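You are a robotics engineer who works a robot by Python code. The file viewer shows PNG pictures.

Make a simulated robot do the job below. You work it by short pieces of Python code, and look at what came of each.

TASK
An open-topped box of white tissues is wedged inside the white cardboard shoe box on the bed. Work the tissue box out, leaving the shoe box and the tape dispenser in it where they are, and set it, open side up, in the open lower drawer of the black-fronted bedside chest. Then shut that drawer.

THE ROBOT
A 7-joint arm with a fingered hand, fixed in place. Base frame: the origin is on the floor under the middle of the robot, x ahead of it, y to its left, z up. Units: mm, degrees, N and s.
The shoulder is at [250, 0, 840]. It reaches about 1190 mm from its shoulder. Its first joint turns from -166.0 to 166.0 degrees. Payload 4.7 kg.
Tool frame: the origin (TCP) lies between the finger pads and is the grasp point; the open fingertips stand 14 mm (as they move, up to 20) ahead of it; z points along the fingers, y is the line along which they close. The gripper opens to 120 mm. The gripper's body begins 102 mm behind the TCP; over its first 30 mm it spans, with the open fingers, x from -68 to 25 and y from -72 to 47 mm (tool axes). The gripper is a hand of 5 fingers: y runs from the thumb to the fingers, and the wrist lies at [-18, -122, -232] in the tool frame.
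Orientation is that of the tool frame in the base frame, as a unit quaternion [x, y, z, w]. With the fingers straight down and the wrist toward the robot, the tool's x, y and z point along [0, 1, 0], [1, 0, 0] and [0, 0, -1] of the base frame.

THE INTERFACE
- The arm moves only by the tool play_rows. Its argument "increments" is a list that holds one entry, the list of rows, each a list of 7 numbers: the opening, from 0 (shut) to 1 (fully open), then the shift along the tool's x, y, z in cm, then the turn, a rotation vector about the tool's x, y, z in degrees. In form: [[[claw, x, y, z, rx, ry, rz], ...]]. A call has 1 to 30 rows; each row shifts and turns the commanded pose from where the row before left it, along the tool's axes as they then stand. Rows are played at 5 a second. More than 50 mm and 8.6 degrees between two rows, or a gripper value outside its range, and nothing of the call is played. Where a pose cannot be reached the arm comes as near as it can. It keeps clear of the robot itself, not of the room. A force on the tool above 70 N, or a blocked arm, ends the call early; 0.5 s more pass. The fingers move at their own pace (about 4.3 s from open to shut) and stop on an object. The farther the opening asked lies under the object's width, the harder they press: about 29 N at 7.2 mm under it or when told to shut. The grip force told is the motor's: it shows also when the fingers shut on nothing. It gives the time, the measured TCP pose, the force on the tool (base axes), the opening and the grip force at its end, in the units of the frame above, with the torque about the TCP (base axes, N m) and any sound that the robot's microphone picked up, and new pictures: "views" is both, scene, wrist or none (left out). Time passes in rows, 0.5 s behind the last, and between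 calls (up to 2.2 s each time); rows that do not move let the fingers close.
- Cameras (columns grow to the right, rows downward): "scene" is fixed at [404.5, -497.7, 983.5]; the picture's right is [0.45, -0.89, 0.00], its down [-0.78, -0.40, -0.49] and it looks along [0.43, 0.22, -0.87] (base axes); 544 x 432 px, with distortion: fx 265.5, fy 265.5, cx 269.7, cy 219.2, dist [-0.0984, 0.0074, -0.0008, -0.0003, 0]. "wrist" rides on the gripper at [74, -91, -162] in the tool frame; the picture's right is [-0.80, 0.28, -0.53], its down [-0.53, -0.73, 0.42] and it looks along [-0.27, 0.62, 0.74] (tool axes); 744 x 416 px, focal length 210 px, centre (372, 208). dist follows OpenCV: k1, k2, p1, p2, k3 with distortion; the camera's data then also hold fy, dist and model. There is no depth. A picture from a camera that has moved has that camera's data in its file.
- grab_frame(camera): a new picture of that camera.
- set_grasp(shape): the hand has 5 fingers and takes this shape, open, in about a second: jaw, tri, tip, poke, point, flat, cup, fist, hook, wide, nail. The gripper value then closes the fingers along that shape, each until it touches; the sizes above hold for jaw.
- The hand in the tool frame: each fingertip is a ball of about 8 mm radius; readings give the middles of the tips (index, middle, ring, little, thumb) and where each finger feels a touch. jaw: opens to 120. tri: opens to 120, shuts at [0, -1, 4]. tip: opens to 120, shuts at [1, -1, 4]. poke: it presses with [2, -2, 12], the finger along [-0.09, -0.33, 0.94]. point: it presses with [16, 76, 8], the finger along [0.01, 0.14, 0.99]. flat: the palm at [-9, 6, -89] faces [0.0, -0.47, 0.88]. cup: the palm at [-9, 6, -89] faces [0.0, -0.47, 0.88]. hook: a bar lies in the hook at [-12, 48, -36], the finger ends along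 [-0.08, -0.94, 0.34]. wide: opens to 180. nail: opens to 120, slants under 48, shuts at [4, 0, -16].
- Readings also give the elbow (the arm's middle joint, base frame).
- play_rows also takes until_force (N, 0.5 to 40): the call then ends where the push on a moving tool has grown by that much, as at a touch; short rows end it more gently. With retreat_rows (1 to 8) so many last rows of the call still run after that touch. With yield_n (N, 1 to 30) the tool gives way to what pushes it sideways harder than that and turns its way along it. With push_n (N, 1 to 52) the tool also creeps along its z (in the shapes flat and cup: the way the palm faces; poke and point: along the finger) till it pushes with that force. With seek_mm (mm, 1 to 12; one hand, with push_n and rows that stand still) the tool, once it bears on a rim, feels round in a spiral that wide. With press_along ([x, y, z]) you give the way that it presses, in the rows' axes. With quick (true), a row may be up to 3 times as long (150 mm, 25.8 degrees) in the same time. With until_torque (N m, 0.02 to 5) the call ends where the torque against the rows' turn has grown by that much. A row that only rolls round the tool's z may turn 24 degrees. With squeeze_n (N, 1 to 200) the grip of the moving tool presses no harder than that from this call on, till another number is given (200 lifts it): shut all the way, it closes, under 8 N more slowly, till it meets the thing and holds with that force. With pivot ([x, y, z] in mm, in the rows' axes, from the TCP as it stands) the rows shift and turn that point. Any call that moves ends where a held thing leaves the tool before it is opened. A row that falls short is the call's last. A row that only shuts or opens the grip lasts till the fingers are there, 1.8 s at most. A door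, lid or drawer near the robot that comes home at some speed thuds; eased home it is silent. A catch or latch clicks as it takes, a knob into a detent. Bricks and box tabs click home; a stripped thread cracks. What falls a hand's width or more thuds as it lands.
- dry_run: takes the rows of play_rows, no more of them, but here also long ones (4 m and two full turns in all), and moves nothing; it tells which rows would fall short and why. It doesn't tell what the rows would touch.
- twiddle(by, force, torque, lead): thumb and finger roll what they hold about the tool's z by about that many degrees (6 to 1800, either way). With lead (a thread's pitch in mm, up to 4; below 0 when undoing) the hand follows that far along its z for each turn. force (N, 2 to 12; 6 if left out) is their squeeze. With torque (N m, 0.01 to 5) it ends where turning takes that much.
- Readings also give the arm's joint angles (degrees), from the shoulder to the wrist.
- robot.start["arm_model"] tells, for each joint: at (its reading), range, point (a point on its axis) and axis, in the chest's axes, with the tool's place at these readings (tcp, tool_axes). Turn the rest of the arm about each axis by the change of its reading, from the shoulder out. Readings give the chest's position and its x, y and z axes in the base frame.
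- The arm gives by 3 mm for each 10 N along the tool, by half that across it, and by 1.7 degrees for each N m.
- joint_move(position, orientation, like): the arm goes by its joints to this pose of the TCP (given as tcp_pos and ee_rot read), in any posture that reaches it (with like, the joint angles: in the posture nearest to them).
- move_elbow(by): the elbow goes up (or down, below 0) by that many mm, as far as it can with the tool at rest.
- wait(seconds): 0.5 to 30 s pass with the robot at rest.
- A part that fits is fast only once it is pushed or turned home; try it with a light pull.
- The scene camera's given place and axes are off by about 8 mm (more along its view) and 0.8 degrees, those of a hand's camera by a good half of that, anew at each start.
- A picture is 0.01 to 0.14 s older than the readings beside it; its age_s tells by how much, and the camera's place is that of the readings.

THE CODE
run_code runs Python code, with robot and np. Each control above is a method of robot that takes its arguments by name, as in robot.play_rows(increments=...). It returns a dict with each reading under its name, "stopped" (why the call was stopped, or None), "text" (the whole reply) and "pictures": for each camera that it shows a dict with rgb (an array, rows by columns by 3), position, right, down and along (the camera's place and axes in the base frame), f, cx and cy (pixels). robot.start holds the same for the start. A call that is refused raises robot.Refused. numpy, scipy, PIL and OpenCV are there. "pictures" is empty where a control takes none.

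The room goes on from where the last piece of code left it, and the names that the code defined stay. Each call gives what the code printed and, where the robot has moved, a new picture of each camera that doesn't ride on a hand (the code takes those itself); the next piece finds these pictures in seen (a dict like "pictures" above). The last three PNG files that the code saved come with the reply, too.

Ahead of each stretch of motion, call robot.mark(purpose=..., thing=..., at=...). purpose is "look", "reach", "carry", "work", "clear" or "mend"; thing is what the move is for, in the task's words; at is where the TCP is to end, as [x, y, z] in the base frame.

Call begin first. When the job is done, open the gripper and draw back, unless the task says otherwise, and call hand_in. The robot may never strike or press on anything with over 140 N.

Request:
begin()

```text
The code runs in /workdir/runs/start0.
clock: 0.0
tcp_pos: [594.1, -117.0, 673.5]
ee_rot: [0.707, 0.707, 0.0, 0.0]
ft_force: [0.7, 0.8, -0.8]
ft_torque: [0.01, 0.0, 0.01]
finger_gap: 119.6
gripper_force: 0.1
shape: jaw
fingertips: [[6.9, 68.5, 4.5], [-12.6, 68.0, 4.8], [-33.1, 68.8, 0.2], [-50.6, 66.7, -22.4], [0.8, -68.7, 3.5]]
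joint angles: [31.3, -43.9, 66.4, 120.2, 76.8, 18.7, -101.9]
elbow: [218.1, 17.7, 1223.6]
chest position: [249.7, -0.4, 839.2]
chest axes: [[1.0, -0.0002, -0.0001], [0.0002, 1.0, 0.0], [0.0001, 0.0, 1.0]]
at 0 s; pictures: scene
```

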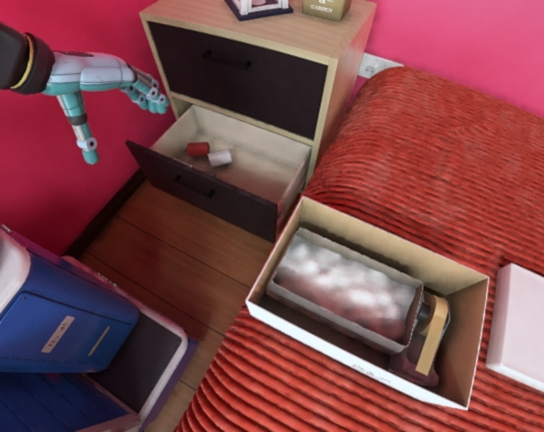

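```python
import numpy as np, cv2
from PIL import Image
print(robot.start.keys())
for k,v in robot.start.items():
    if k!='pictures': print(k, v)
s=robot.grab_frame(camera='scene'); w=robot.grab_frame(camera='wrist')
print(s['text']); print(w['text'])
S0=s['pictures']['scene']; W0=w['pictures']['wrist']
for P in (S0,W0):
    print({k:v for k,v in P.items() if k!='rgb'})
Image.fromarray(S0['rgb']).resize((1632,1296),Image.LANCZOS).save('s0.png')
Image.fromarray(W0['rgb']).resize((1488,832),Image.LANCZOS).save('w0.png')
```

```text
dict_keys(['stopped', 'text', 'clock', 'tcp_pos', 'ee_rot', 'ft_force', 'ft_torque', 'finger_gap', 'gripper_force', 'shape', 'fingertips', 'joint angles', 'elbow', 'chest position', 'chest axes', 'pictures', 'arm_model'])
stopped None
text clock: 0.0
tcp_pos: [594.1, -117.0, 673.5]
ee_rot: [0.707, 0.707, 0.0, 0.0]
ft_force: [0.7, 0.8, -0.8]
ft_torque: [0.01, 0.0, 0.01]
finger_gap: 119.6
gripper_force: 0.1
shape: jaw
fingertips: [[6.9, 68.5, 4.5], [-12.6, 68.0, 4.8], [-33.1, 68.8, 0.2], [-50.6, 66.7, -22.4], [0.8, -68.7, 3.5]]
joint angles: [31.3, -43.9, 66.4, 120.2, 76.8, 18.7, -101.9]
elbow: [218.1, 17.7, 1223.6]
chest position: [249.7, -0.4, 839.2]
chest axes: [[1.0, -0.0002, -0.0001], [0.0002, 1.0, 0.0], [0.0001, 0.0, 1.0]]
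clock 0.0
tcp_pos [594.1, -117.0, 673.5]
ee_rot [0.707, 0.707, 0.0, 0.0]
ft_force [0.7, 0.8, -0.8]
ft_torque [0.01, 0.0, 0.01]
finger_gap 119.6
gripper_force 0.1
shape jaw
fingertips [[6.9, 68.5, 4.5], [-12.6, 68.0, 4.8], [-33.1, 68.8, 0.2], [-50.6, 66.7, -22.4], [0.8, -68.7, 3.5]]
joint angles [31.3, -43.9, 66.4, 120.2, 76.8, 18.7, -101.9]
elbow [218.1, 17.7, 1223.6]
chest position [249.7, -0.4, 839.2]
chest axes [[1.0, -0.0002, -0.0001], [0.0002, 1.0, 0.0], [0.0001, 0.0, 1.0]]
arm_model {'at': [31.27, -43.88, 66.44, 120.24, 76.79, 18.71, -101.95], 'range': [[-164.0, 164.0], [-84.0, 118.0], [-26.0, 95.0], [2.0, 147.0], [-164.0, 164.0], [-115.0, 115.0], [-172.0, 172.0]], 'point': [[-0.1, 0.0, -159.9], [-0.1, 0.0, 0.1], [-144.5, 87.7, 175.8], [-31.1, 18.8, 384.7], [69.4, -42.2, 300.2], [221.4, -134.5, 66.0], [263.5, -134.5, 10.1]], 'axis': [[0.0001, 0.0, -1.0], [0.5191, 0.8547, 0.0], [0.5191, 0.8547, 0.0], [0.5191, 0.8547, 0.0], [0.5169, -0.3138, -0.7965], [0.7813, -0.2072, 0.5887], [0.6018, -0.0001, -0.7987]], 'slides': [False, False, False, False, False, False, False], 'tcp': [343.8, -116.6, -166.3], 'tool_axes': [[0.0002, 1.0, 0.0001], [1.0, -0.0002, -0.0001], [-0.0001, 0.0001, -1.0]]}
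taken
taken
{'position': array([ 404.5, -497.7,  983.5]), 'right': array([ 0.4526, -0.8917,  0.    ]), 'down': array([-0.7793, -0.3956, -0.486 ]), 'along': array([ 0.4334,  0.22  , -0.874 ]), 'f': 265.5, 'cx': 269.7, 'cy': 219.2, 'fy': 265.5, 'dist': array([-0.0984,  0.0074, -0.0008, -0.0003,  0.    ]), 'model': 'radial', 'age_s': 0.044}
{'position': array([502.4, -42.4, 834.7]), 'right': array([ 0.2788, -0.8043,  0.5248]), 'down': array([-0.7337, -0.5311, -0.424 ]), 'along': array([ 0.6197, -0.2669, -0.738 ]), 'f': 209.5, 'cx': 372.0, 'cy': 208.0, 'age_s': 0.051}
at 0 s; pictures: s0.png, w0.png
```

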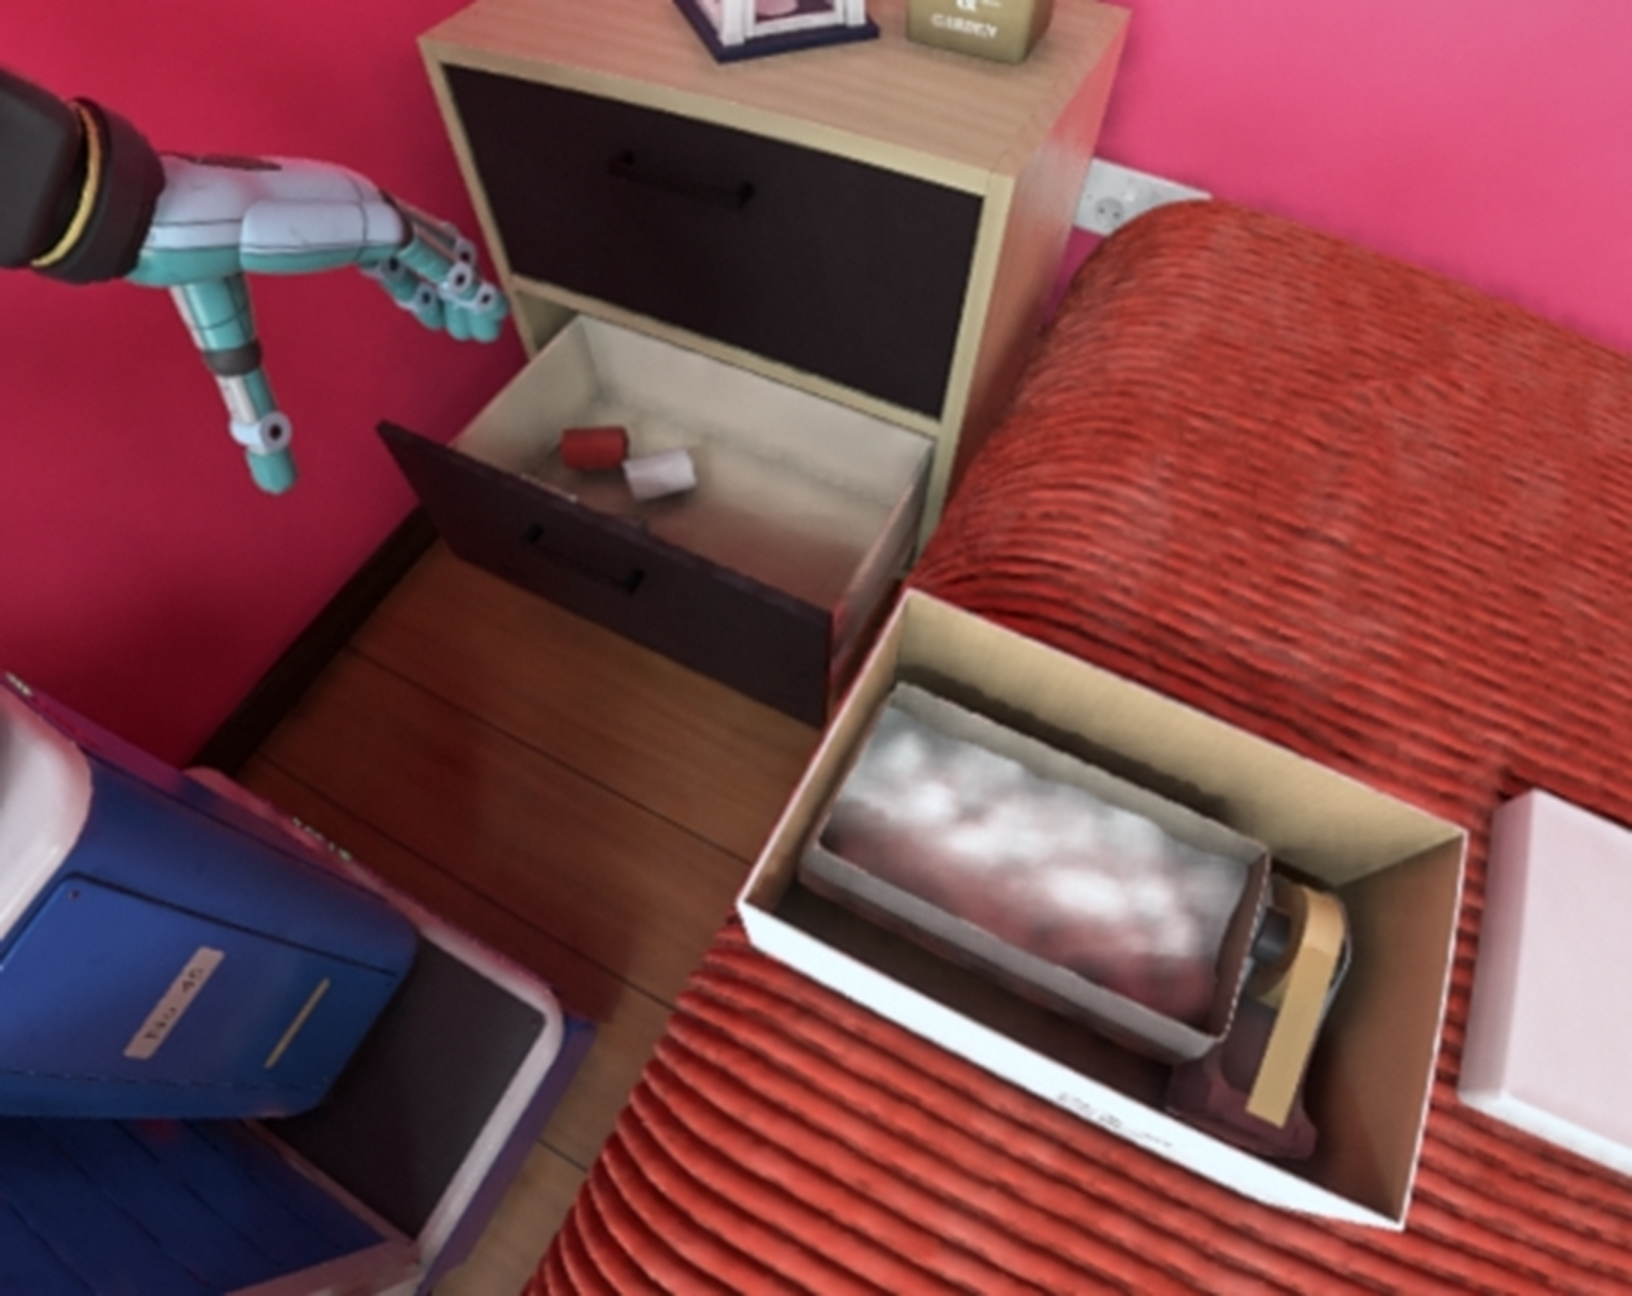

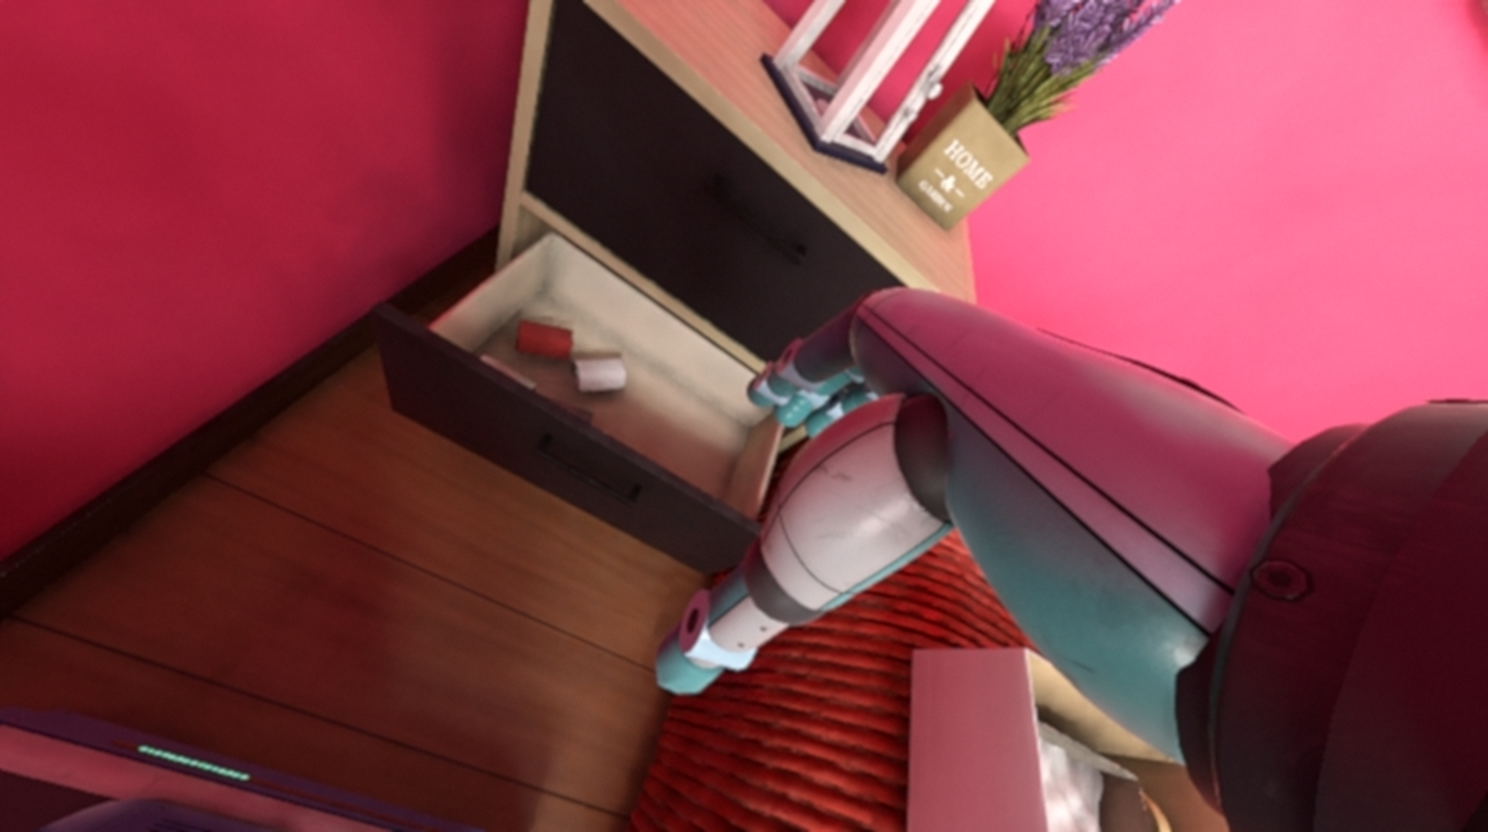

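```python
from scipy.spatial.transform import Rotation as Rot
def avg(cam,n=6):
    ps=[robot.grab_frame(camera=cam)['pictures'][cam] for _ in range(n)]
    P=dict(ps[0]); P['rgb']=np.mean([p['rgb'].astype(float) for p in ps],0).round().astype(np.uint8); return P
def K(P): return np.array([[P['f'],0,P['cx']],[0,P.get('fy',P['f']),P['cy']],[0,0,1.]])
def D(P): return np.array(P.get('dist',np.zeros(5)),float)
def Rm(P): return np.array([P['right'],P['down'],P['along']]).T
def ray(P,uv):
    n=cv2.undistortPoints(np.array([[uv]],float),K(P),D(P))[0,0]
    d=Rm(P)@np.array([n[0],n[1],1]); return np.array(P['position'],float),d/np.linalg.norm(d)
def proj(P,X):
    X=np.atleast_2d(np.array(X,float)); c=(X-P['position'])@np.linalg.inv(Rm(P)).T
    return cv2.projectPoints(c,np.zeros(3),np.zeros(3),K(P),D(P))[0][:,0]
def onz(P,uv,z,ax=2):
    o,d=ray(P,uv); return o+d*(z-o[ax])/d[ax]
def tri(*obs):
    A=np.zeros((3,3));b=np.zeros(3);rs=[ray(P,uv) for P,uv in obs]
    for o,d in rs:
        M=np.eye(3)-np.outer(d,d);A+=M;b+=M@o
    X=np.linalg.solve(A,b)
    return X.round(1),[round(float(np.linalg.norm(np.cross(X-o,d))),1) for o,d in rs]
def crop(P,x0,y0,x1,y1,k,name,gamma=1.0,pts=None,grid=True,lines=None):
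    im=(255*(P['rgb']/255.)**gamma).astype(np.uint8)
    M=np.array([[k,0,-x0*k],[0,k,-y0*k]],float)
    o=cv2.warpAffine(im,M,(int((x1-x0)*k),int((y1-y0)*k)),flags=cv2.INTER_CUBIC)
    if grid:
        st=10 if k>=6 else 20
        for x in range((x0//st+1)*st,x1,st):
            cv2.line(o,(int((x-x0)*k),0),(int((x-x0)*k),8),(0,255,0),1); cv2.putText(o,str(x),(int((x-x0)*k)-12,20),0,0.4,(0,255,0),1)
        for y in range((y0//st+1)*st,y1,st):
            cv2.line(o,(0,int((y-y0)*k)),(8,int((y-y0)*k)),(0,255,0),1); cv2.putText(o,str(y),(10,int((y-y0)*k)+4),0,0.4,(0,255,0),1)
    if pts is not None:
        for p in proj(P,pts): cv2.circle(o,(int((p[0]-x0)*k),int((p[1]-y0)*k)),4,(0,255,255),1)
    if lines is not None:
        for a,b in lines:
            q=proj(P,np.linspace(a,b,12)); q=((q-[x0,y0])*k).astype(np.int32); cv2.polylines(o,[q],False,(0,255,0),1,cv2.LINE_AA)
    Image.fromarray(o).save(name)
S0=avg('scene'); W0=avg('wrist')
crop(S0,230,180,510,420,5,'a.png',0.7)
crop(S0,110,80,330,260,6,'b.png',0.7)
crop(W0,430,300,630,416,7,'c.png',0.7)
print(robot.grab_frame(camera='scene').keys())
```

```text
dict_keys(['stopped', 'text', 'taken', 'pictures'])
at 0 s; pictures: a.png, b.png, c.png
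```

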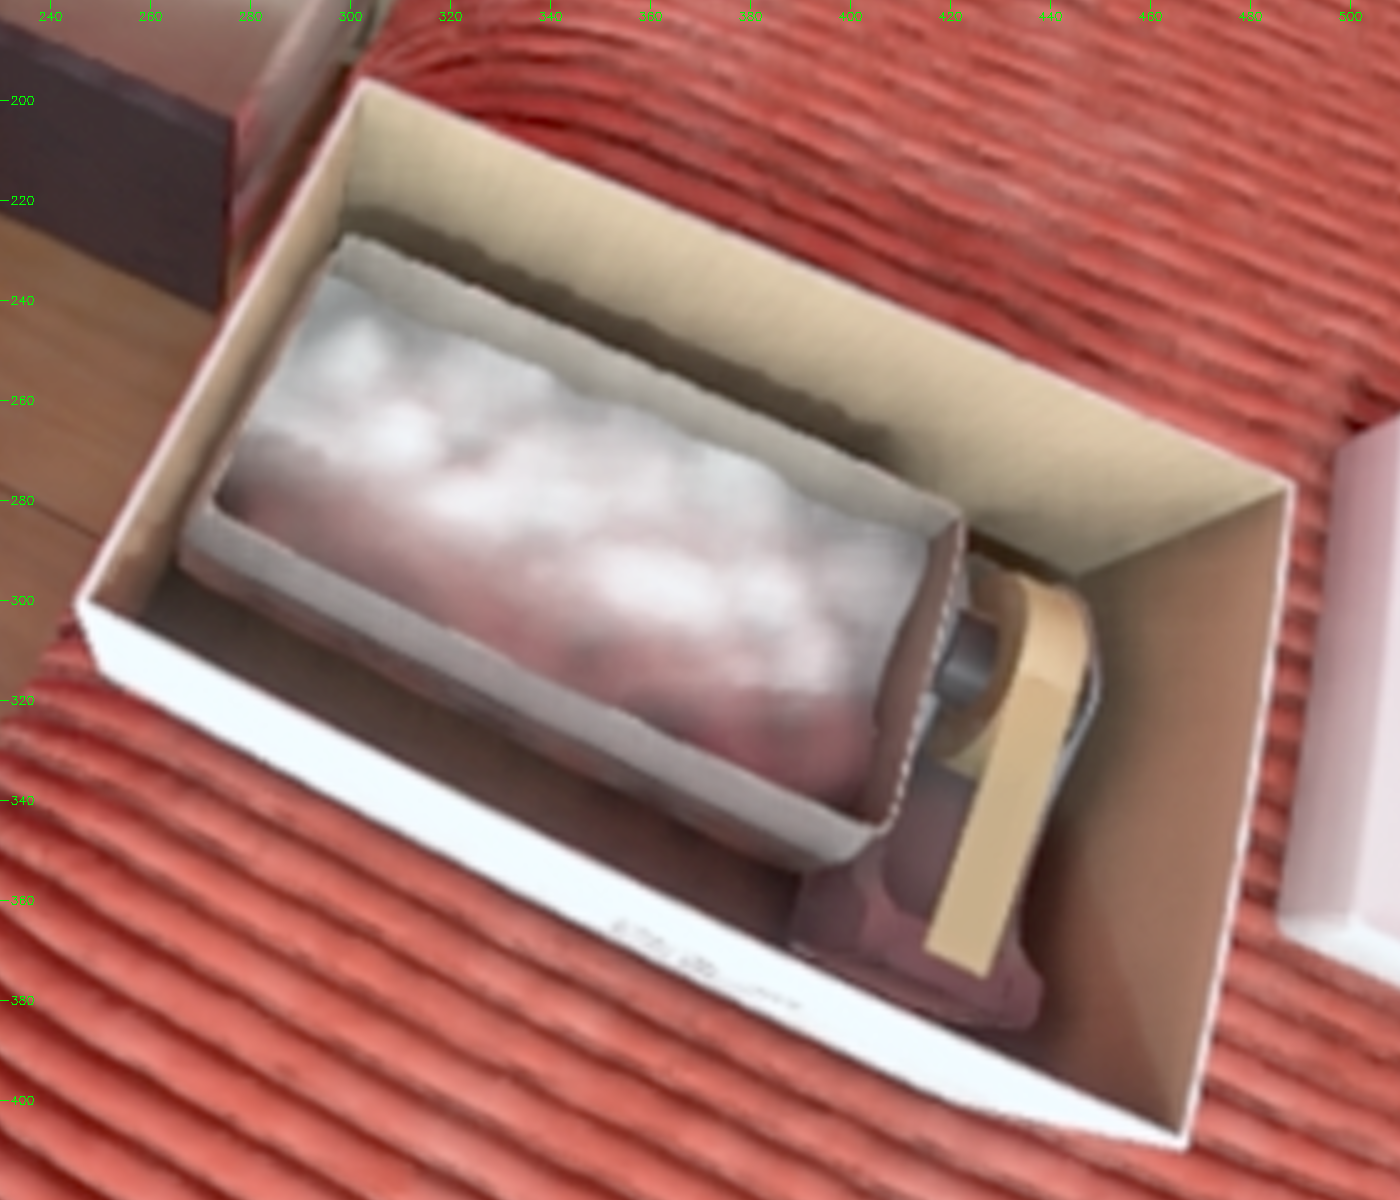

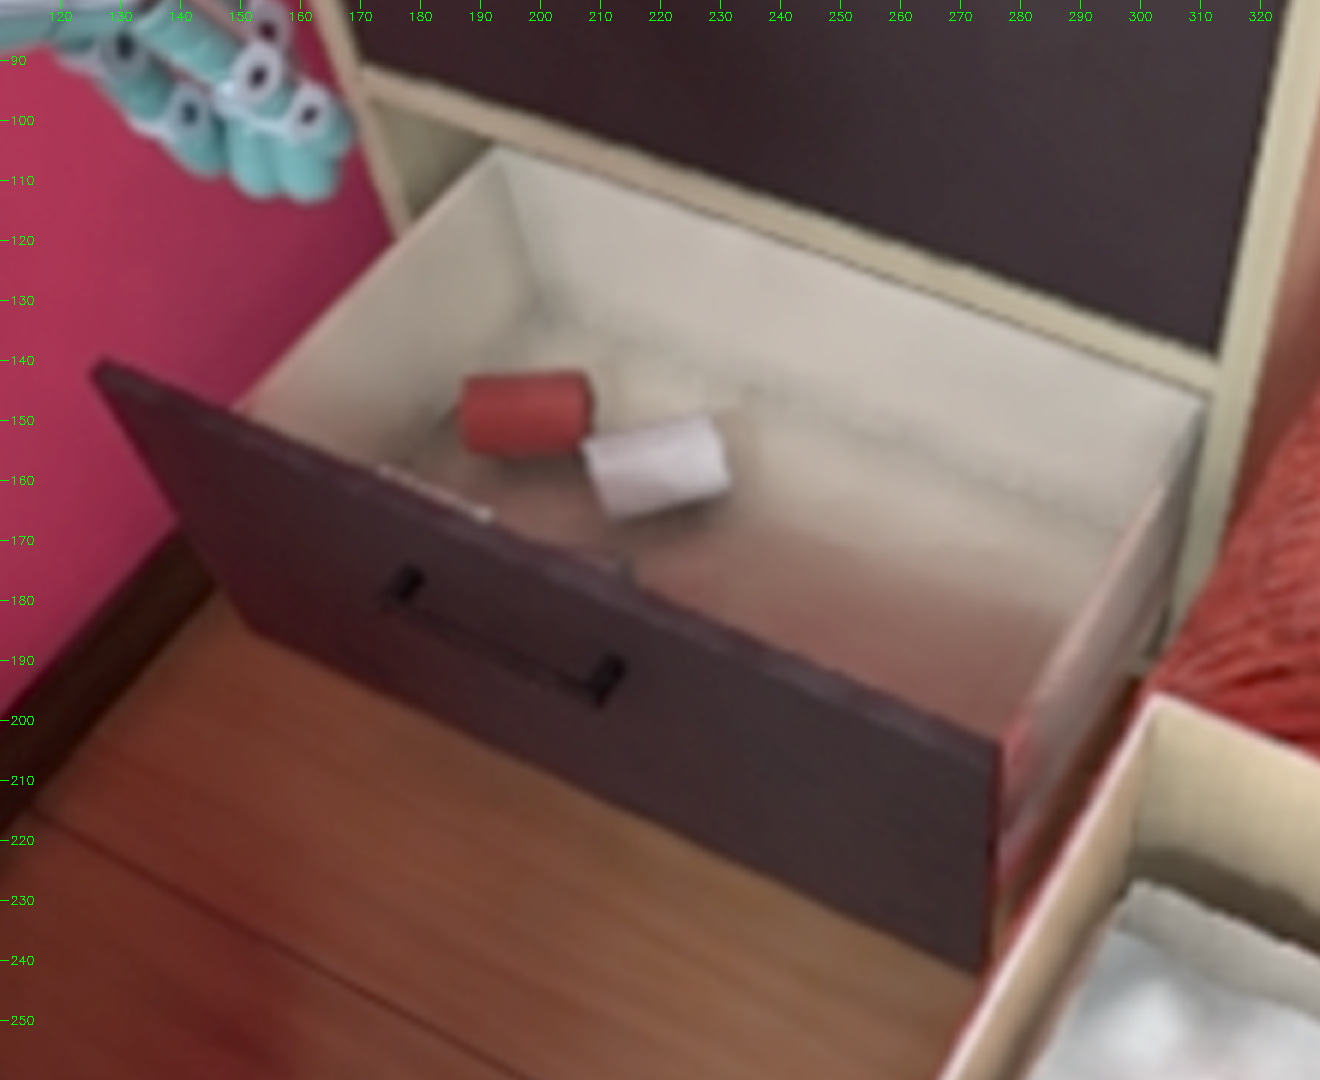

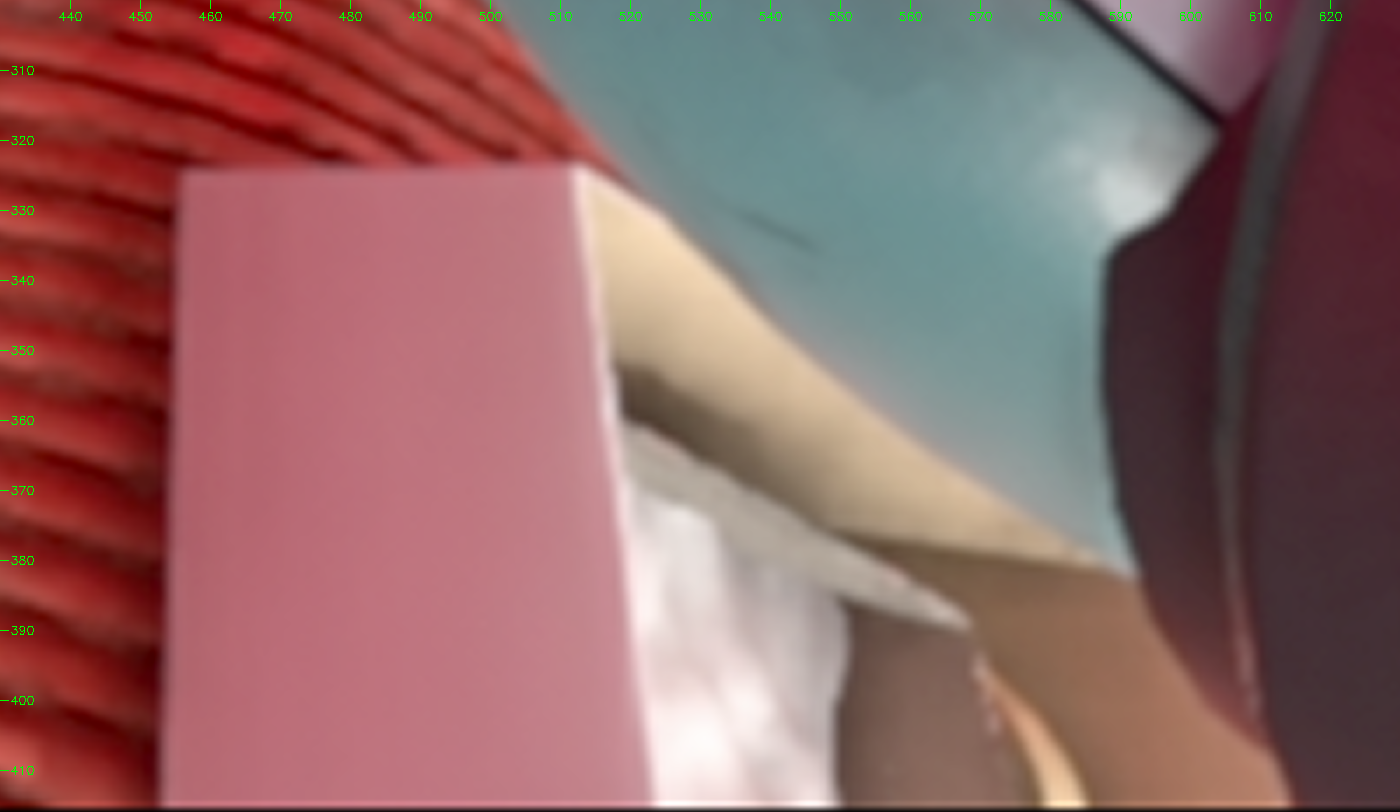

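```python
crop(W0,170,80,420,300,6,'a.png',0.6)
crop(S0,120,0,400,160,5,'b.png',0.6)
print('shoe far-left top',tri((S0,(302.5,195.5)),(W0,(512,323.5))))
print('shoe far-right top',tri((S0,(488.5,277)),(W0,(588,380.5))))
print('tissue far-right top',tri((S0,(422.5,283)),(W0,(568.5,389))))
```

```text
shoe far-left top (array([ 648.4, -433.7,  615.1]), [3.4, 3.4])
shoe far-right top (array([ 654.4, -764.1,  584.5]), [11.6, 11.6])
tissue far-right top (array([ 608.9, -665.8,  578.2]), [2.6, 2.6])
at 0 s; pictures: a.png, b.png
```

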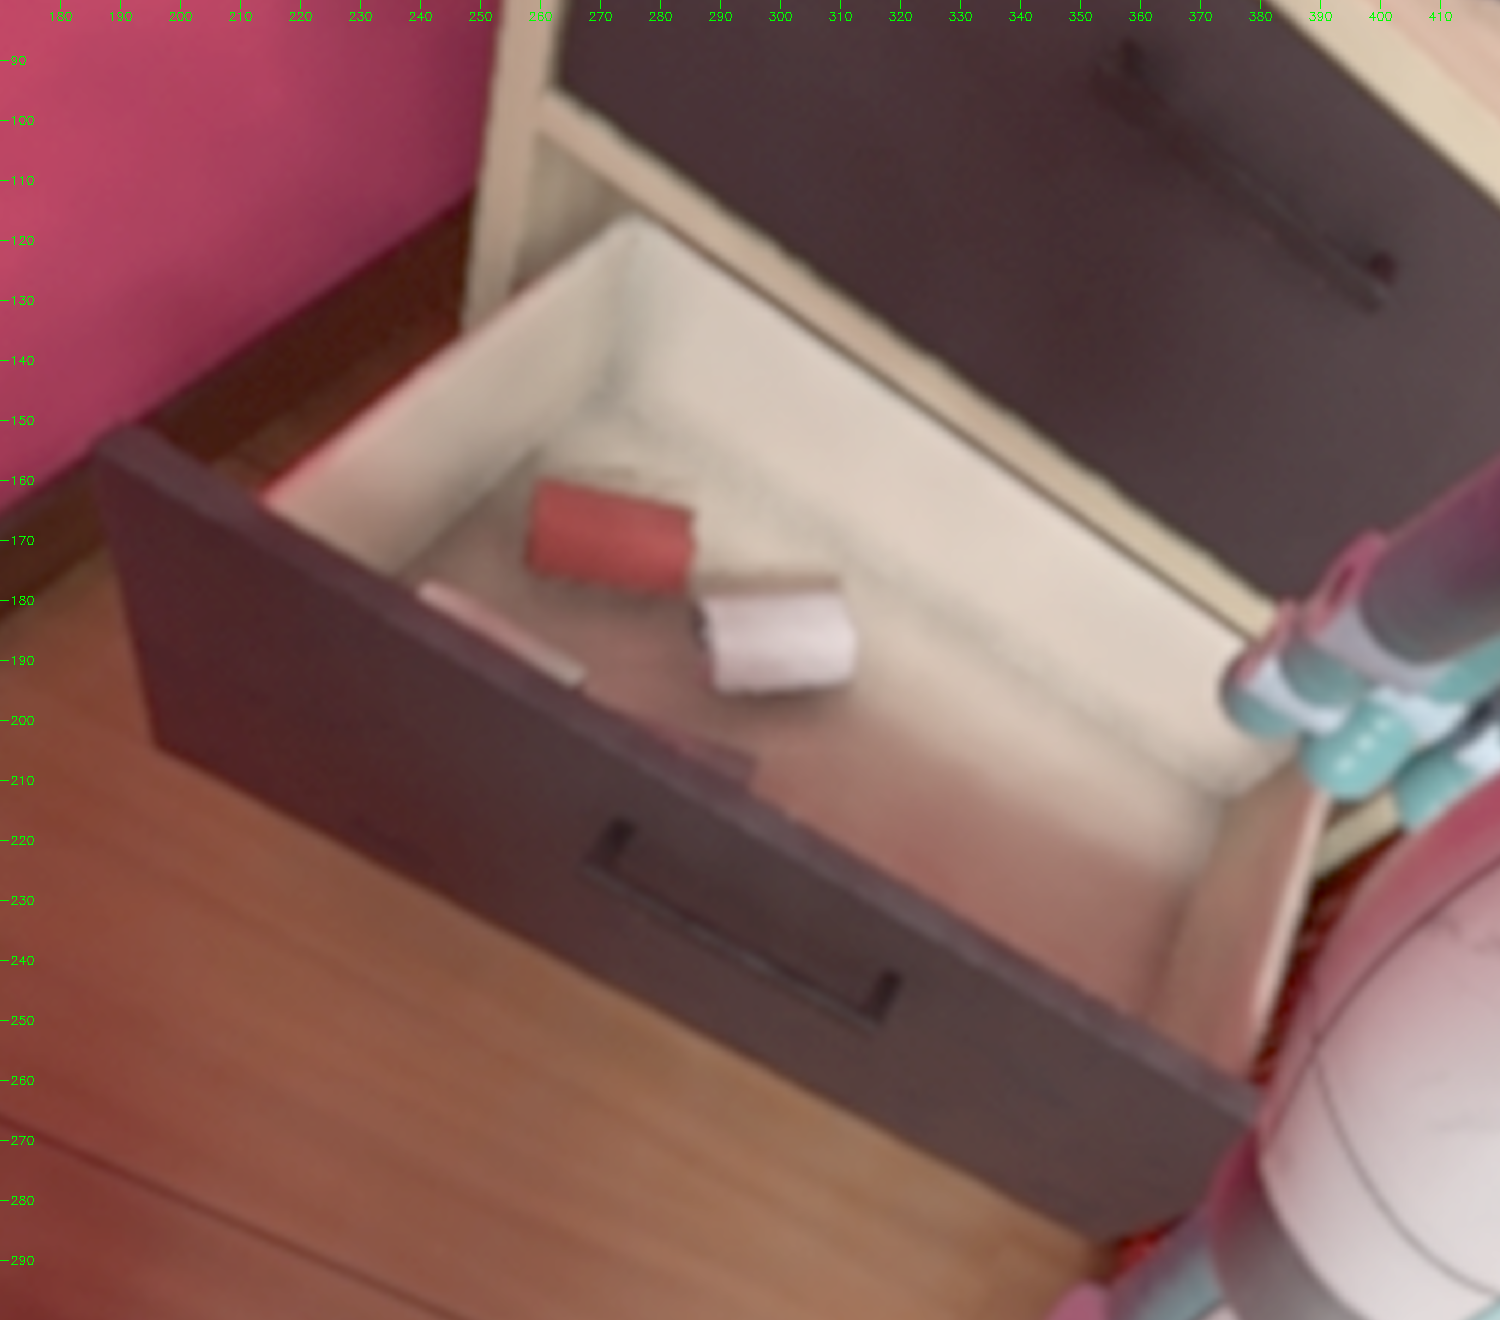

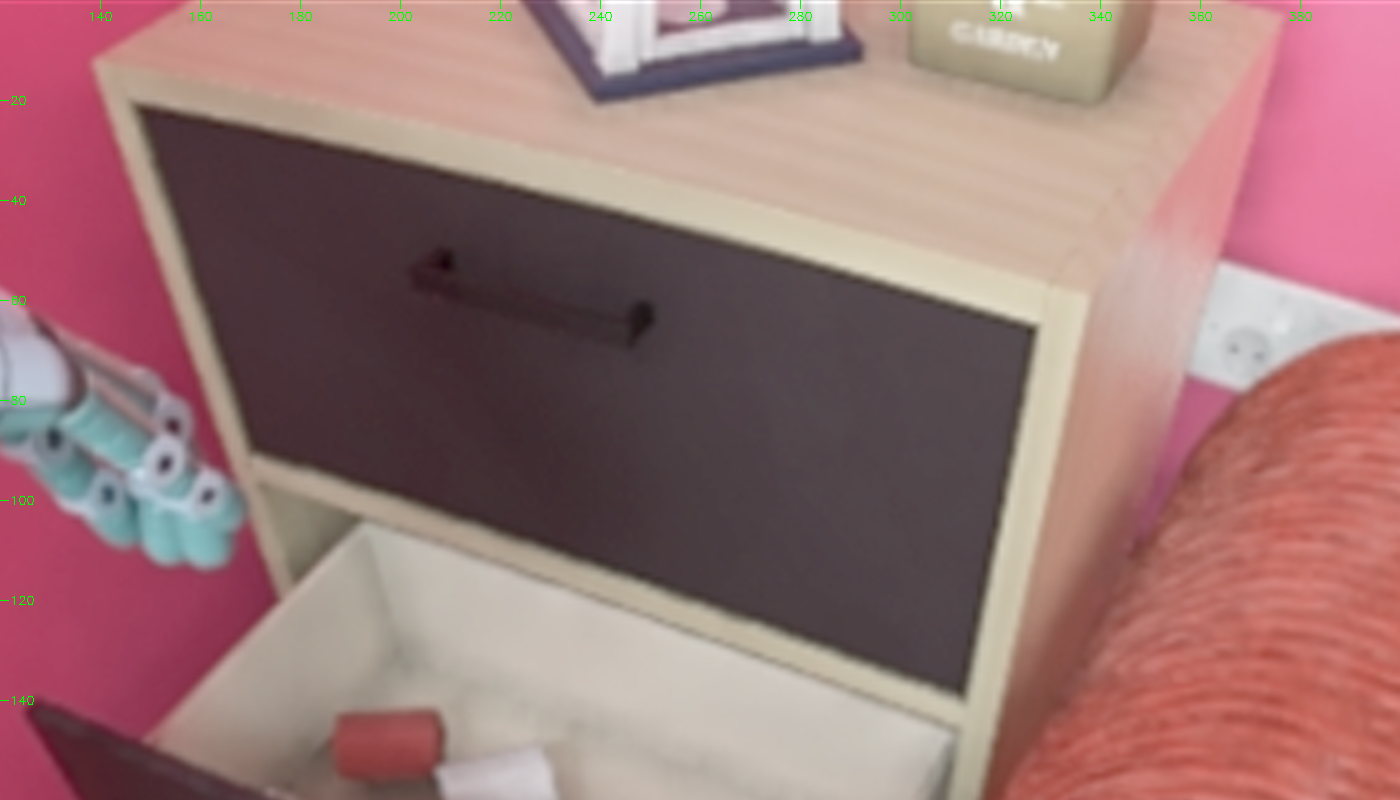

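```python
pairs={
'front top-left outer':((124.8,142.3),(185,154)),
'front bot-left':((151.5,185),(196,204.5)),
'front bot-right':((273.3,243),(353.5,287.5)),
'upper drawer bot-left':((170,90.5),(262.3,94.5)),
'drawer back-left top':((193,104.5),(275.5,116)),
'drawer back-left floor':((200,131),(272,146)),
'handle L root':((178.5,176),(273.5,218)),
'handle R root':((212,191),(318,243.5)),
'uphandle L root':((208.5,52),(358.5,89)),
'uphandle R root':((248.7,63),(400,124.5)),
'red roll':((197.5,149),(271.5,169.5)),
'white roll':((219.5,157.5),(300,187)),
'lantern corner':((239.5,20.3),(408.5,75)),
'lantern corner2':((292,11.5),(441.5,86.5)),
'thing':((191.5,165.5),(267,193)),
'thing2':((214.5,173),(295.5,206.5)),
}
for k,(a,b) in pairs.items(): print(k,tri((S0,a),(W0,b)))
for z in (610,615,620):
    print(z,[onz(S0,p,z).round(0) for p in [(302.5,195.5),(488.5,277),(467,409.5),(245,300.5)]])
for z in (570,578,585):
    print(z,[onz(S0,p,z).round(0) for p in [(299.5,226.5),(422.5,283),(406.5,346),(272.5,280.5)]])
o,d=ray(W0,(455.5,324.5)); print(onz(W0,(455.5,324.5),-433.7,1))
def T(r): return np.array(r['tcp_pos'],float),Rot.from_quat(r['ee_rot']).as_matrix()
p,R=T(robot.start); tips=p+np.array(robot.start['fingertips'])@R.T
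crop(S0,60,60,200,180,8,'a.png',0.7,pts=tips)
crop(W0,300,160,480,370,6,'b.png',0.7,pts=tips)
```

```text
front top-left outer (array([740.6, 202.7, 378.6]), [4.9, 4.9])
front bot-left (array([741.4, 203.4, 144.7]), [4.5, 4.5])
front bot-right (array([ 741.7, -338. ,  134.3]), [4.5, 4.5])
upper drawer bot-left (array([996.6, 206.6, 399.8]), [7.0, 7.0])
drawer back-left top (array([1073.3,  192.1,  289. ]), [8.1, 8.1])
drawer back-left floor (array([1044.9,  166.7,  181.7]), [7.8, 7.8])
handle L root (array([739.9,   1.7, 317.1]), [3.5, 3.5])
handle R root (array([ 740.6, -125.5,  313. ]), [4.1, 4.1])
uphandle L root (array([1.0033e+03, 1.0000e+00, 5.8050e+02]), [6.3, 6.3])
uphandle R root (array([1007.1, -127.4,  576.5]), [6.2, 6.2])
red roll (array([950.9, 112.1, 187.1]), [6.3, 6.3])
white roll (array([949.6,   3.9, 190.3]), [6.3, 6.3])
lantern corner (array([1061.2,  -75.3,  655.8]), [6.8, 6.8])
lantern corner2 (array([1179.1, -174.6,  653.4]), [7.7, 7.7])
thing (array([857. ,  71. , 203.6]), [7.4, 7.4])
thing2 (array([873.5, -21.4, 191.4]), [6.9, 6.9])
610 [array([ 656., -433.,  610.]), array([ 651., -752.,  610.]), array([ 457., -751.,  610.]), array([ 459., -432.,  610.])]
615 [array([ 653., -433.,  615.]), array([ 648., -748.,  615.]), array([ 456., -747.,  615.]), array([ 458., -432.,  615.])]
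620 [array([ 649., -434.,  620.]), array([ 645., -745.,  620.]), array([ 456., -744.,  620.]), array([ 458., -433.,  620.])]
570 [array([ 620., -447.,  570.]), array([ 616., -670.,  570.]), array([ 510., -670.,  570.]), array([ 512., -448.,  570.])]
578 [array([ 616., -448.,  578.]), array([ 612., -666.,  578.]), array([ 508., -666.,  578.]), array([ 510., -449.,  578.])]
585 [array([ 612., -449.,  585.]), array([ 608., -664.,  585.]), array([ 506., -663.,  585.]), array([ 508., -450.,  585.])]
[ 645.48890576 -433.7         495.78882071]
at 0 s; pictures: a.png, b.png
```

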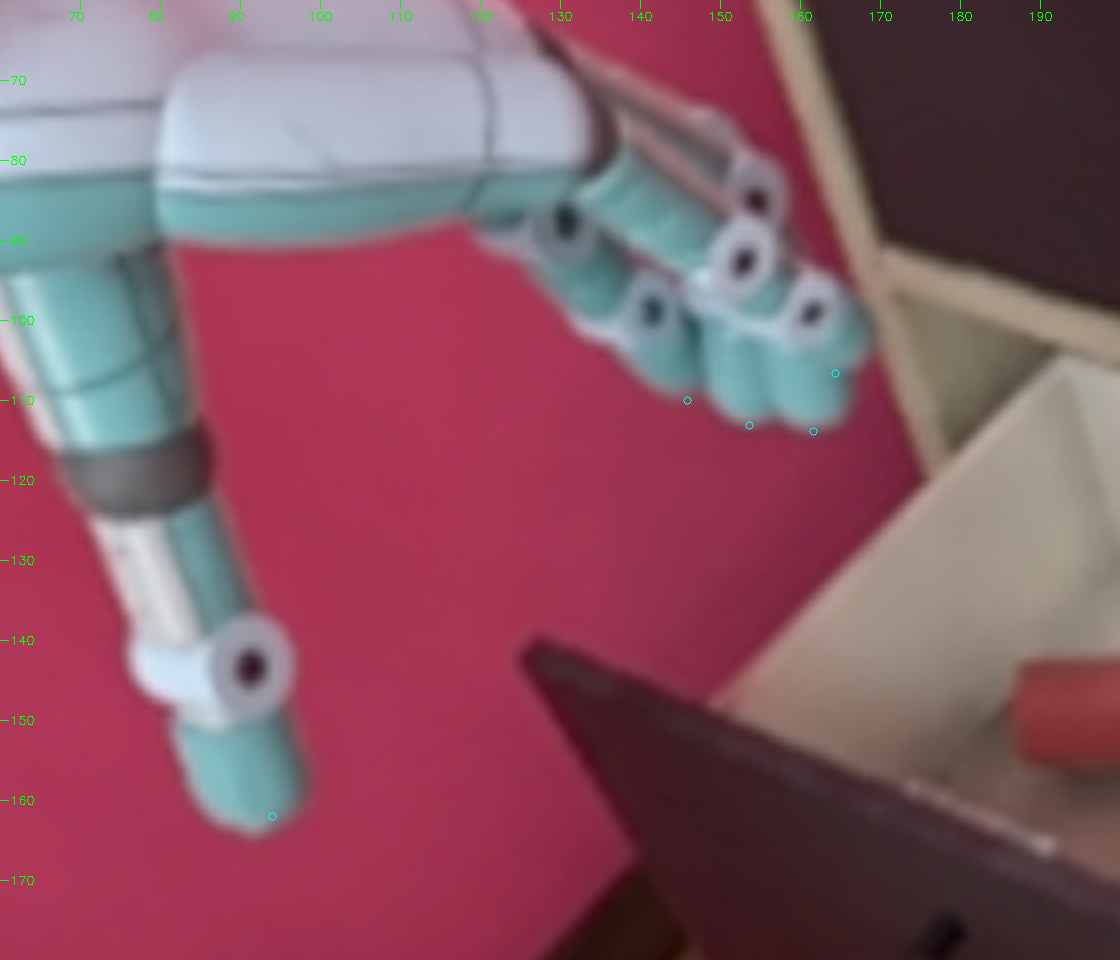

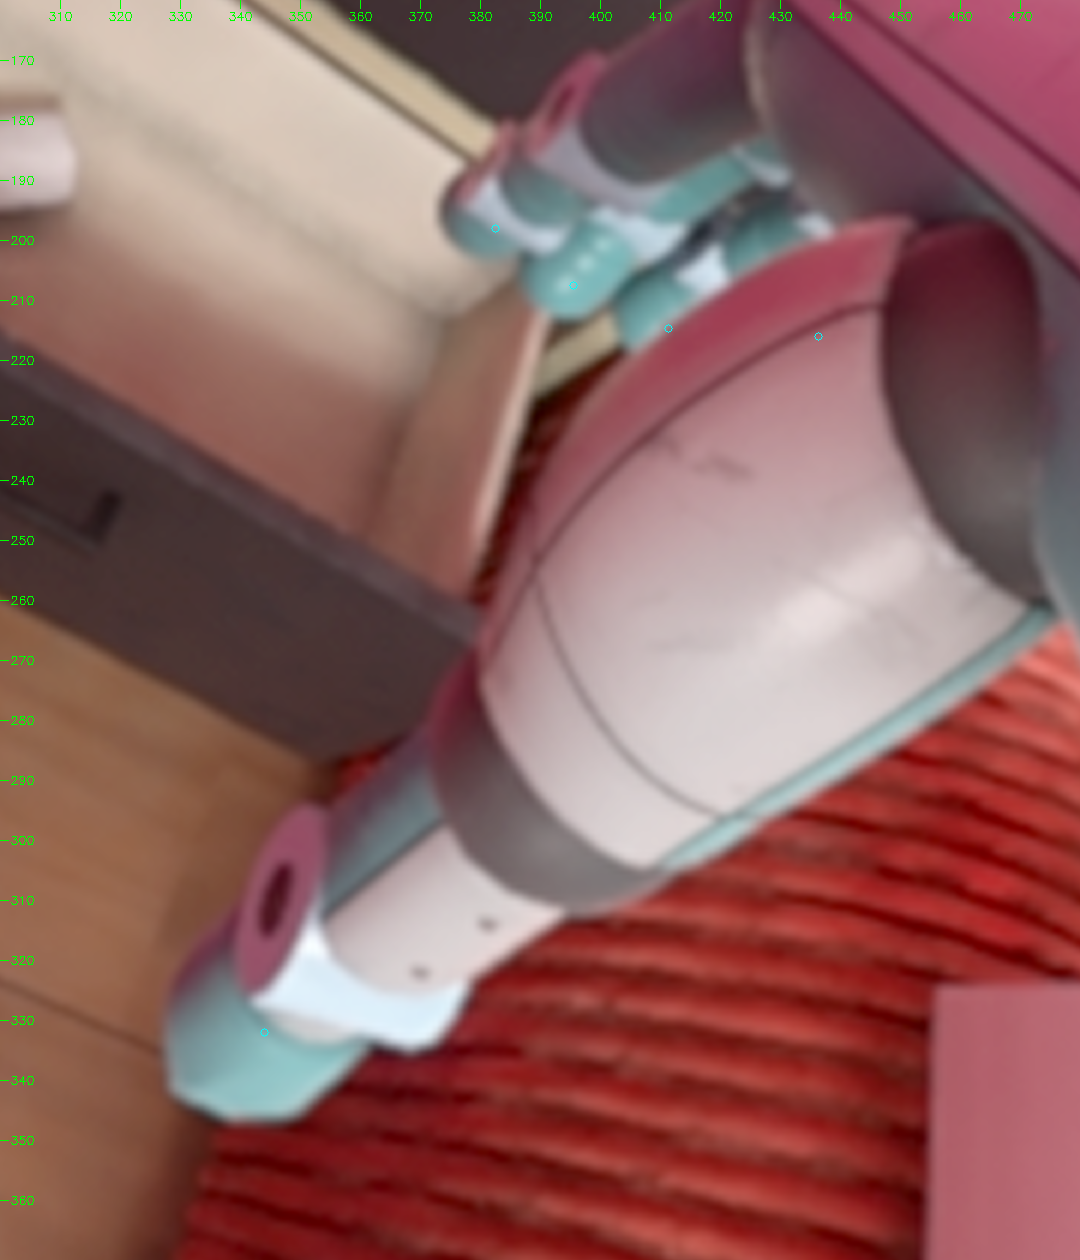

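```python
from scipy.optimize import least_squares
from scipy.spatial.transform import Slerp
def adj(P,x):
    Q=dict(P); R0=Rm(P); U,_,Vt=np.linalg.svd(R0); R0=U@Vt
    R=R0@Rot.from_rotvec(np.radians(x[3:6])).as_matrix()
    Q['position']=np.array(P['position'])+R0@x[:3]; Q['right'],Q['down'],Q['along']=R.T; return Q
tipS={0:(163,102),1:(160.7,108.8),2:(153.2,108),3:(143.7,104.7),4:(91,157.5)}
tipW={0:(381,195.5),1:(394.5,205.5),4:(341.5,334)}
names=['xf','yl','yr','zt','zb','xc','zub','zut','hl','hr','hz','uhz','sx0','sx1','sy0','sy1','szt','szb','syaw','cyaw','tx0','tx1','ty0','ty1','tz','tyaw']
v0=np.array([741,203,-338,378,140,1000,400,635,1,-126,315,578,458,650,-433,-748,615,495,0,0,510,614,-448,-666,578,0.])
def rz(p,c,a):
    return np.array(c)+Rot.from_euler('z',a,degrees=True).apply(np.array(p,float)-c)
def model(v):
    g=dict(zip(names,v)); C=lambda *p: rz(p,[870,-65,0],g['cyaw']); Sx=lambda *p: rz(p,[555,-590,0],g['syaw']); Tx=lambda *p: rz(p,[562,-557,0],g['tyaw'])
    return dict(ftl=C(g['xf'],g['yl'],g['zt']),ftr=C(g['xf'],g['yr'],g['zt']),fbl=C(g['xf'],g['yl'],g['zb']),fbr=C(g['xf'],g['yr'],g['zb']),
      ubl=C(g['xc'],g['yl'],g['zub']),ubr=C(g['xc'],g['yr'],g['zub']),utl=C(g['xc'],g['yl'],g['zut']),utr=C(g['xc'],g['yr'],g['zut']),
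      hl=C(g['xf'],g['hl'],g['hz']),hr=C(g['xf'],g['hr'],g['hz']),uhl=C(g['xc'],g['hl'],g['uhz']),uhr=C(g['xc'],g['hr'],g['uhz']),
      sfl=Sx(g['sx1'],g['sy0'],g['szt']),sfr=Sx(g['sx1'],g['sy1'],g['szt']),snr=Sx(g['sx0'],g['sy1'],g['szt']),snl=Sx(g['sx0'],g['sy0'],g['szt']),
      sflb=Sx(g['sx1'],g['sy0'],g['szb']),snlb=Sx(g['sx0'],g['sy0'],g['szb']),
      tfl=Tx(g['tx1'],g['ty0'],g['tz']),tfr=Tx(g['tx1'],g['ty1'],g['tz']),tnr=Tx(g['tx0'],g['ty1'],g['tz']),tnl=Tx(g['tx0'],g['ty0'],g['tz']))
obs=[('s',S0,dict(ftl=(124.8,142.3),ftr=(276,207),fbl=(151.5,185),fbr=(273.3,243),ubl=(170,90.5),ubr=(313,139.3),utl=(146.3,20.7),utr=(327.7,65),hl=(178.5,176),hr=(212,191),uhl=(208.5,52),uhr=(248.7,63),
   sfl=(302.5,195.5),sfr=(489,277),snr=(467.3,409.7),snl=(244.8,300.5),snlb=(250.5,314.5),tfl=(299.3,226),tfr=(423.3,282.7),tnr=(406.5,347),tnl=(272,280.5))),
 ('w',W0,dict(ftl=(185,154),fbl=(196,204.5),fbr=(353.5,287.5),ubl=(262.3,94.5),hl=(273.5,218),hr=(318,243.5),uhl=(358.5,89),uhr=(400,124.5),sfl=(512,323.5),sflb=(455.5,324.5),tfr=(568.5,389)))]
fixed=[('s',S0,tips[i],uv) for i,uv in tipS.items()]+[('w',W0,tips[i],uv) for i,uv in tipW.items()]
free=[[('s',S0,pairs[k][0]),('w',W0,pairs[k][1])] for k in ('red roll','white roll','lantern corner','lantern corner2','drawer back-left top')]
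def res(x):
    c={'s':x[:6],'w':x[6:12]}; m=model(x[12:12+len(names)]); r=[x[:3]/[5,5,10],x[3:6]/0.5,x[6:9]/[3,3,5],x[9:12]/0.3]
    for t,P,o in obs:
        r.append(((proj(adj(P,c[t]),[m[k] for k in o])-np.array(list(o.values())))/0.6).ravel())
    for t,P,X,uv in fixed: r.append((proj(adj(P,c[t]),X)[0]-uv)/1.2)
    F=x[12+len(names):].reshape(-1,3)
    for X,ob in zip(F,free):
        for t,P,uv in ob: r.append((proj(adj(P,c[t]),X)[0]-uv)/0.8)
    return np.concatenate(r)
def solve():
    global cs,cw,G,M,sol
    x0=np.r_[np.zeros(12),v0,np.concatenate([tri(*[(P,uv) for t,P,uv in ob])[0] for ob in free])]
    sol=least_squares(res,x0,loss='soft_l1',f_scale=2); x=sol.x; cs,cw=x[:6],x[6:12]
    sd=np.sqrt(np.diag(np.linalg.inv(sol.jac.T@sol.jac)))
    G=dict(zip(names,x[12:])); M=model(x[12:12+len(names)])
    print('cs',cs.round(2),'cw',cw.round(2),'rms',np.sqrt(np.mean(sol.fun**2)).round(2),'max',abs(sol.fun).max().round(1))
    print(', '.join(f'{n}={G[n]:.1f}±{s:.1f}' for n,s in zip(names,sd[12:])))
np.set_printoptions(suppress=True,precision=2,linewidth=160)
solve()
print(robot.dry_run(increments=[[[1,-43.5,-3.5,0,0,0,0],[1,0,0,12,0,0,0]]])['text'])
```

```text
cs [-0.5   1.59  4.55 -0.65  0.31  0.03] cw [ 1.04  1.66  3.4   0.09  0.16 -0.04] rms 2.38 max 16.7
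xf=745.8±3.4, yl=207.6±4.8, yr=-347.5±3.7, zt=358.5±6.3, zb=117.7±9.4, xc=1004.8±6.7, zub=383.6±6.1, zut=625.6±3.2, hl=-1.3±2.3, hr=-131.1±1.9, hz=297.7±6.7, uhz=571.2±3.6, sx0=454.2±2.7, sx1=646.4±2.4, sy0=-436.6±3.8, sy1=-751.6±8.4, szt=611.4±2.7, szb=493.7±4.1, syaw=-0.5±0.3, cyaw=-0.2±0.3, tx0=504.8±2.1, tx1=610.3±2.5, ty0=-451.7±4.1, ty1=-669.9±7.5, tz=575.2±4.3, tyaw=-0.7±0.3
every row is in reach
fingertips at the last pose, as now bent (base frame): [[627.0, -545.0, 550.0], [627.0, -565.0, 549.0], [628.0, -585.0, 554.0], [626.0, -603.0, 576.0], [490.0, -552.0, 551.0]]
at 0 s; pictures: scene
```

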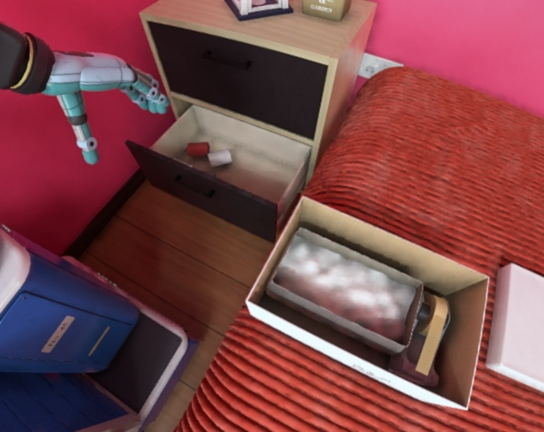

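```python
def show():
    c={'s':cs,'w':cw}
    for t,P,o in obs:
        e=proj(adj(P,c[t]),[M[k] for k in o])-np.array(list(o.values()))
        print(t,{k:tuple(v.round(1).tolist()) for k,v in zip(o,e)})
    print([ (t,(proj(adj(P,c[t]),X)[0]-uv).round(1).tolist()) for t,P,X,uv in fixed])
show()
```

```text
s {'ftl': (-0.6, -0.1), 'ftr': (-0.3, 0.8), 'fbl': (-0.4, -0.0), 'fbr': (0.7, -0.0), 'ubl': (0.2, -0.2), 'ubr': (-0.0, 0.3), 'utl': (0.6, -0.3), 'utr': (-0.5, -0.0), 'hl': (0.9, -0.2), 'hr': (0.8, -0.3), 'uhl': (-0.3, 0.1), 'uhr': (-0.7, -0.1), 'sfl': (-0.1, 0.1), 'sfr': (0.2, -0.2), 'snr': (-0.2, 0.0), 'snl': (0.2, 0.3), 'snlb': (-0.2, -0.4), 'tfl': (0.4, 0.4), 'tfr': (0.1, -0.1), 'tnr': (-0.0, -0.1), 'tnl': (-0.6, -0.1)}
w {'ftl': (-0.0, -0.1), 'fbl': (-0.3, 0.3), 'fbr': (-0.0, 0.0), 'ubl': (0.4, -0.1), 'hl': (0.1, 0.2), 'hr': (0.1, -0.3), 'uhl': (-0.6, -0.0), 'uhr': (0.3, -0.1), 'sfl': (0.0, 0.0), 'sflb': (-0.1, 0.1), 'tfr': (0.0, -0.0)}
[('s', [-20.0, 2.8]), ('s', [-9.8, -0.9]), ('s', [5.8, 0.6]), ('s', [18.0, -3.5]), ('s', [-0.6, -0.1]), ('w', [0.3, 1.3]), ('w', [-0.1, 1.0]), ('w', [-0.1, -0.9])]
at 0 s; pictures: none, as the robot has not moved
```

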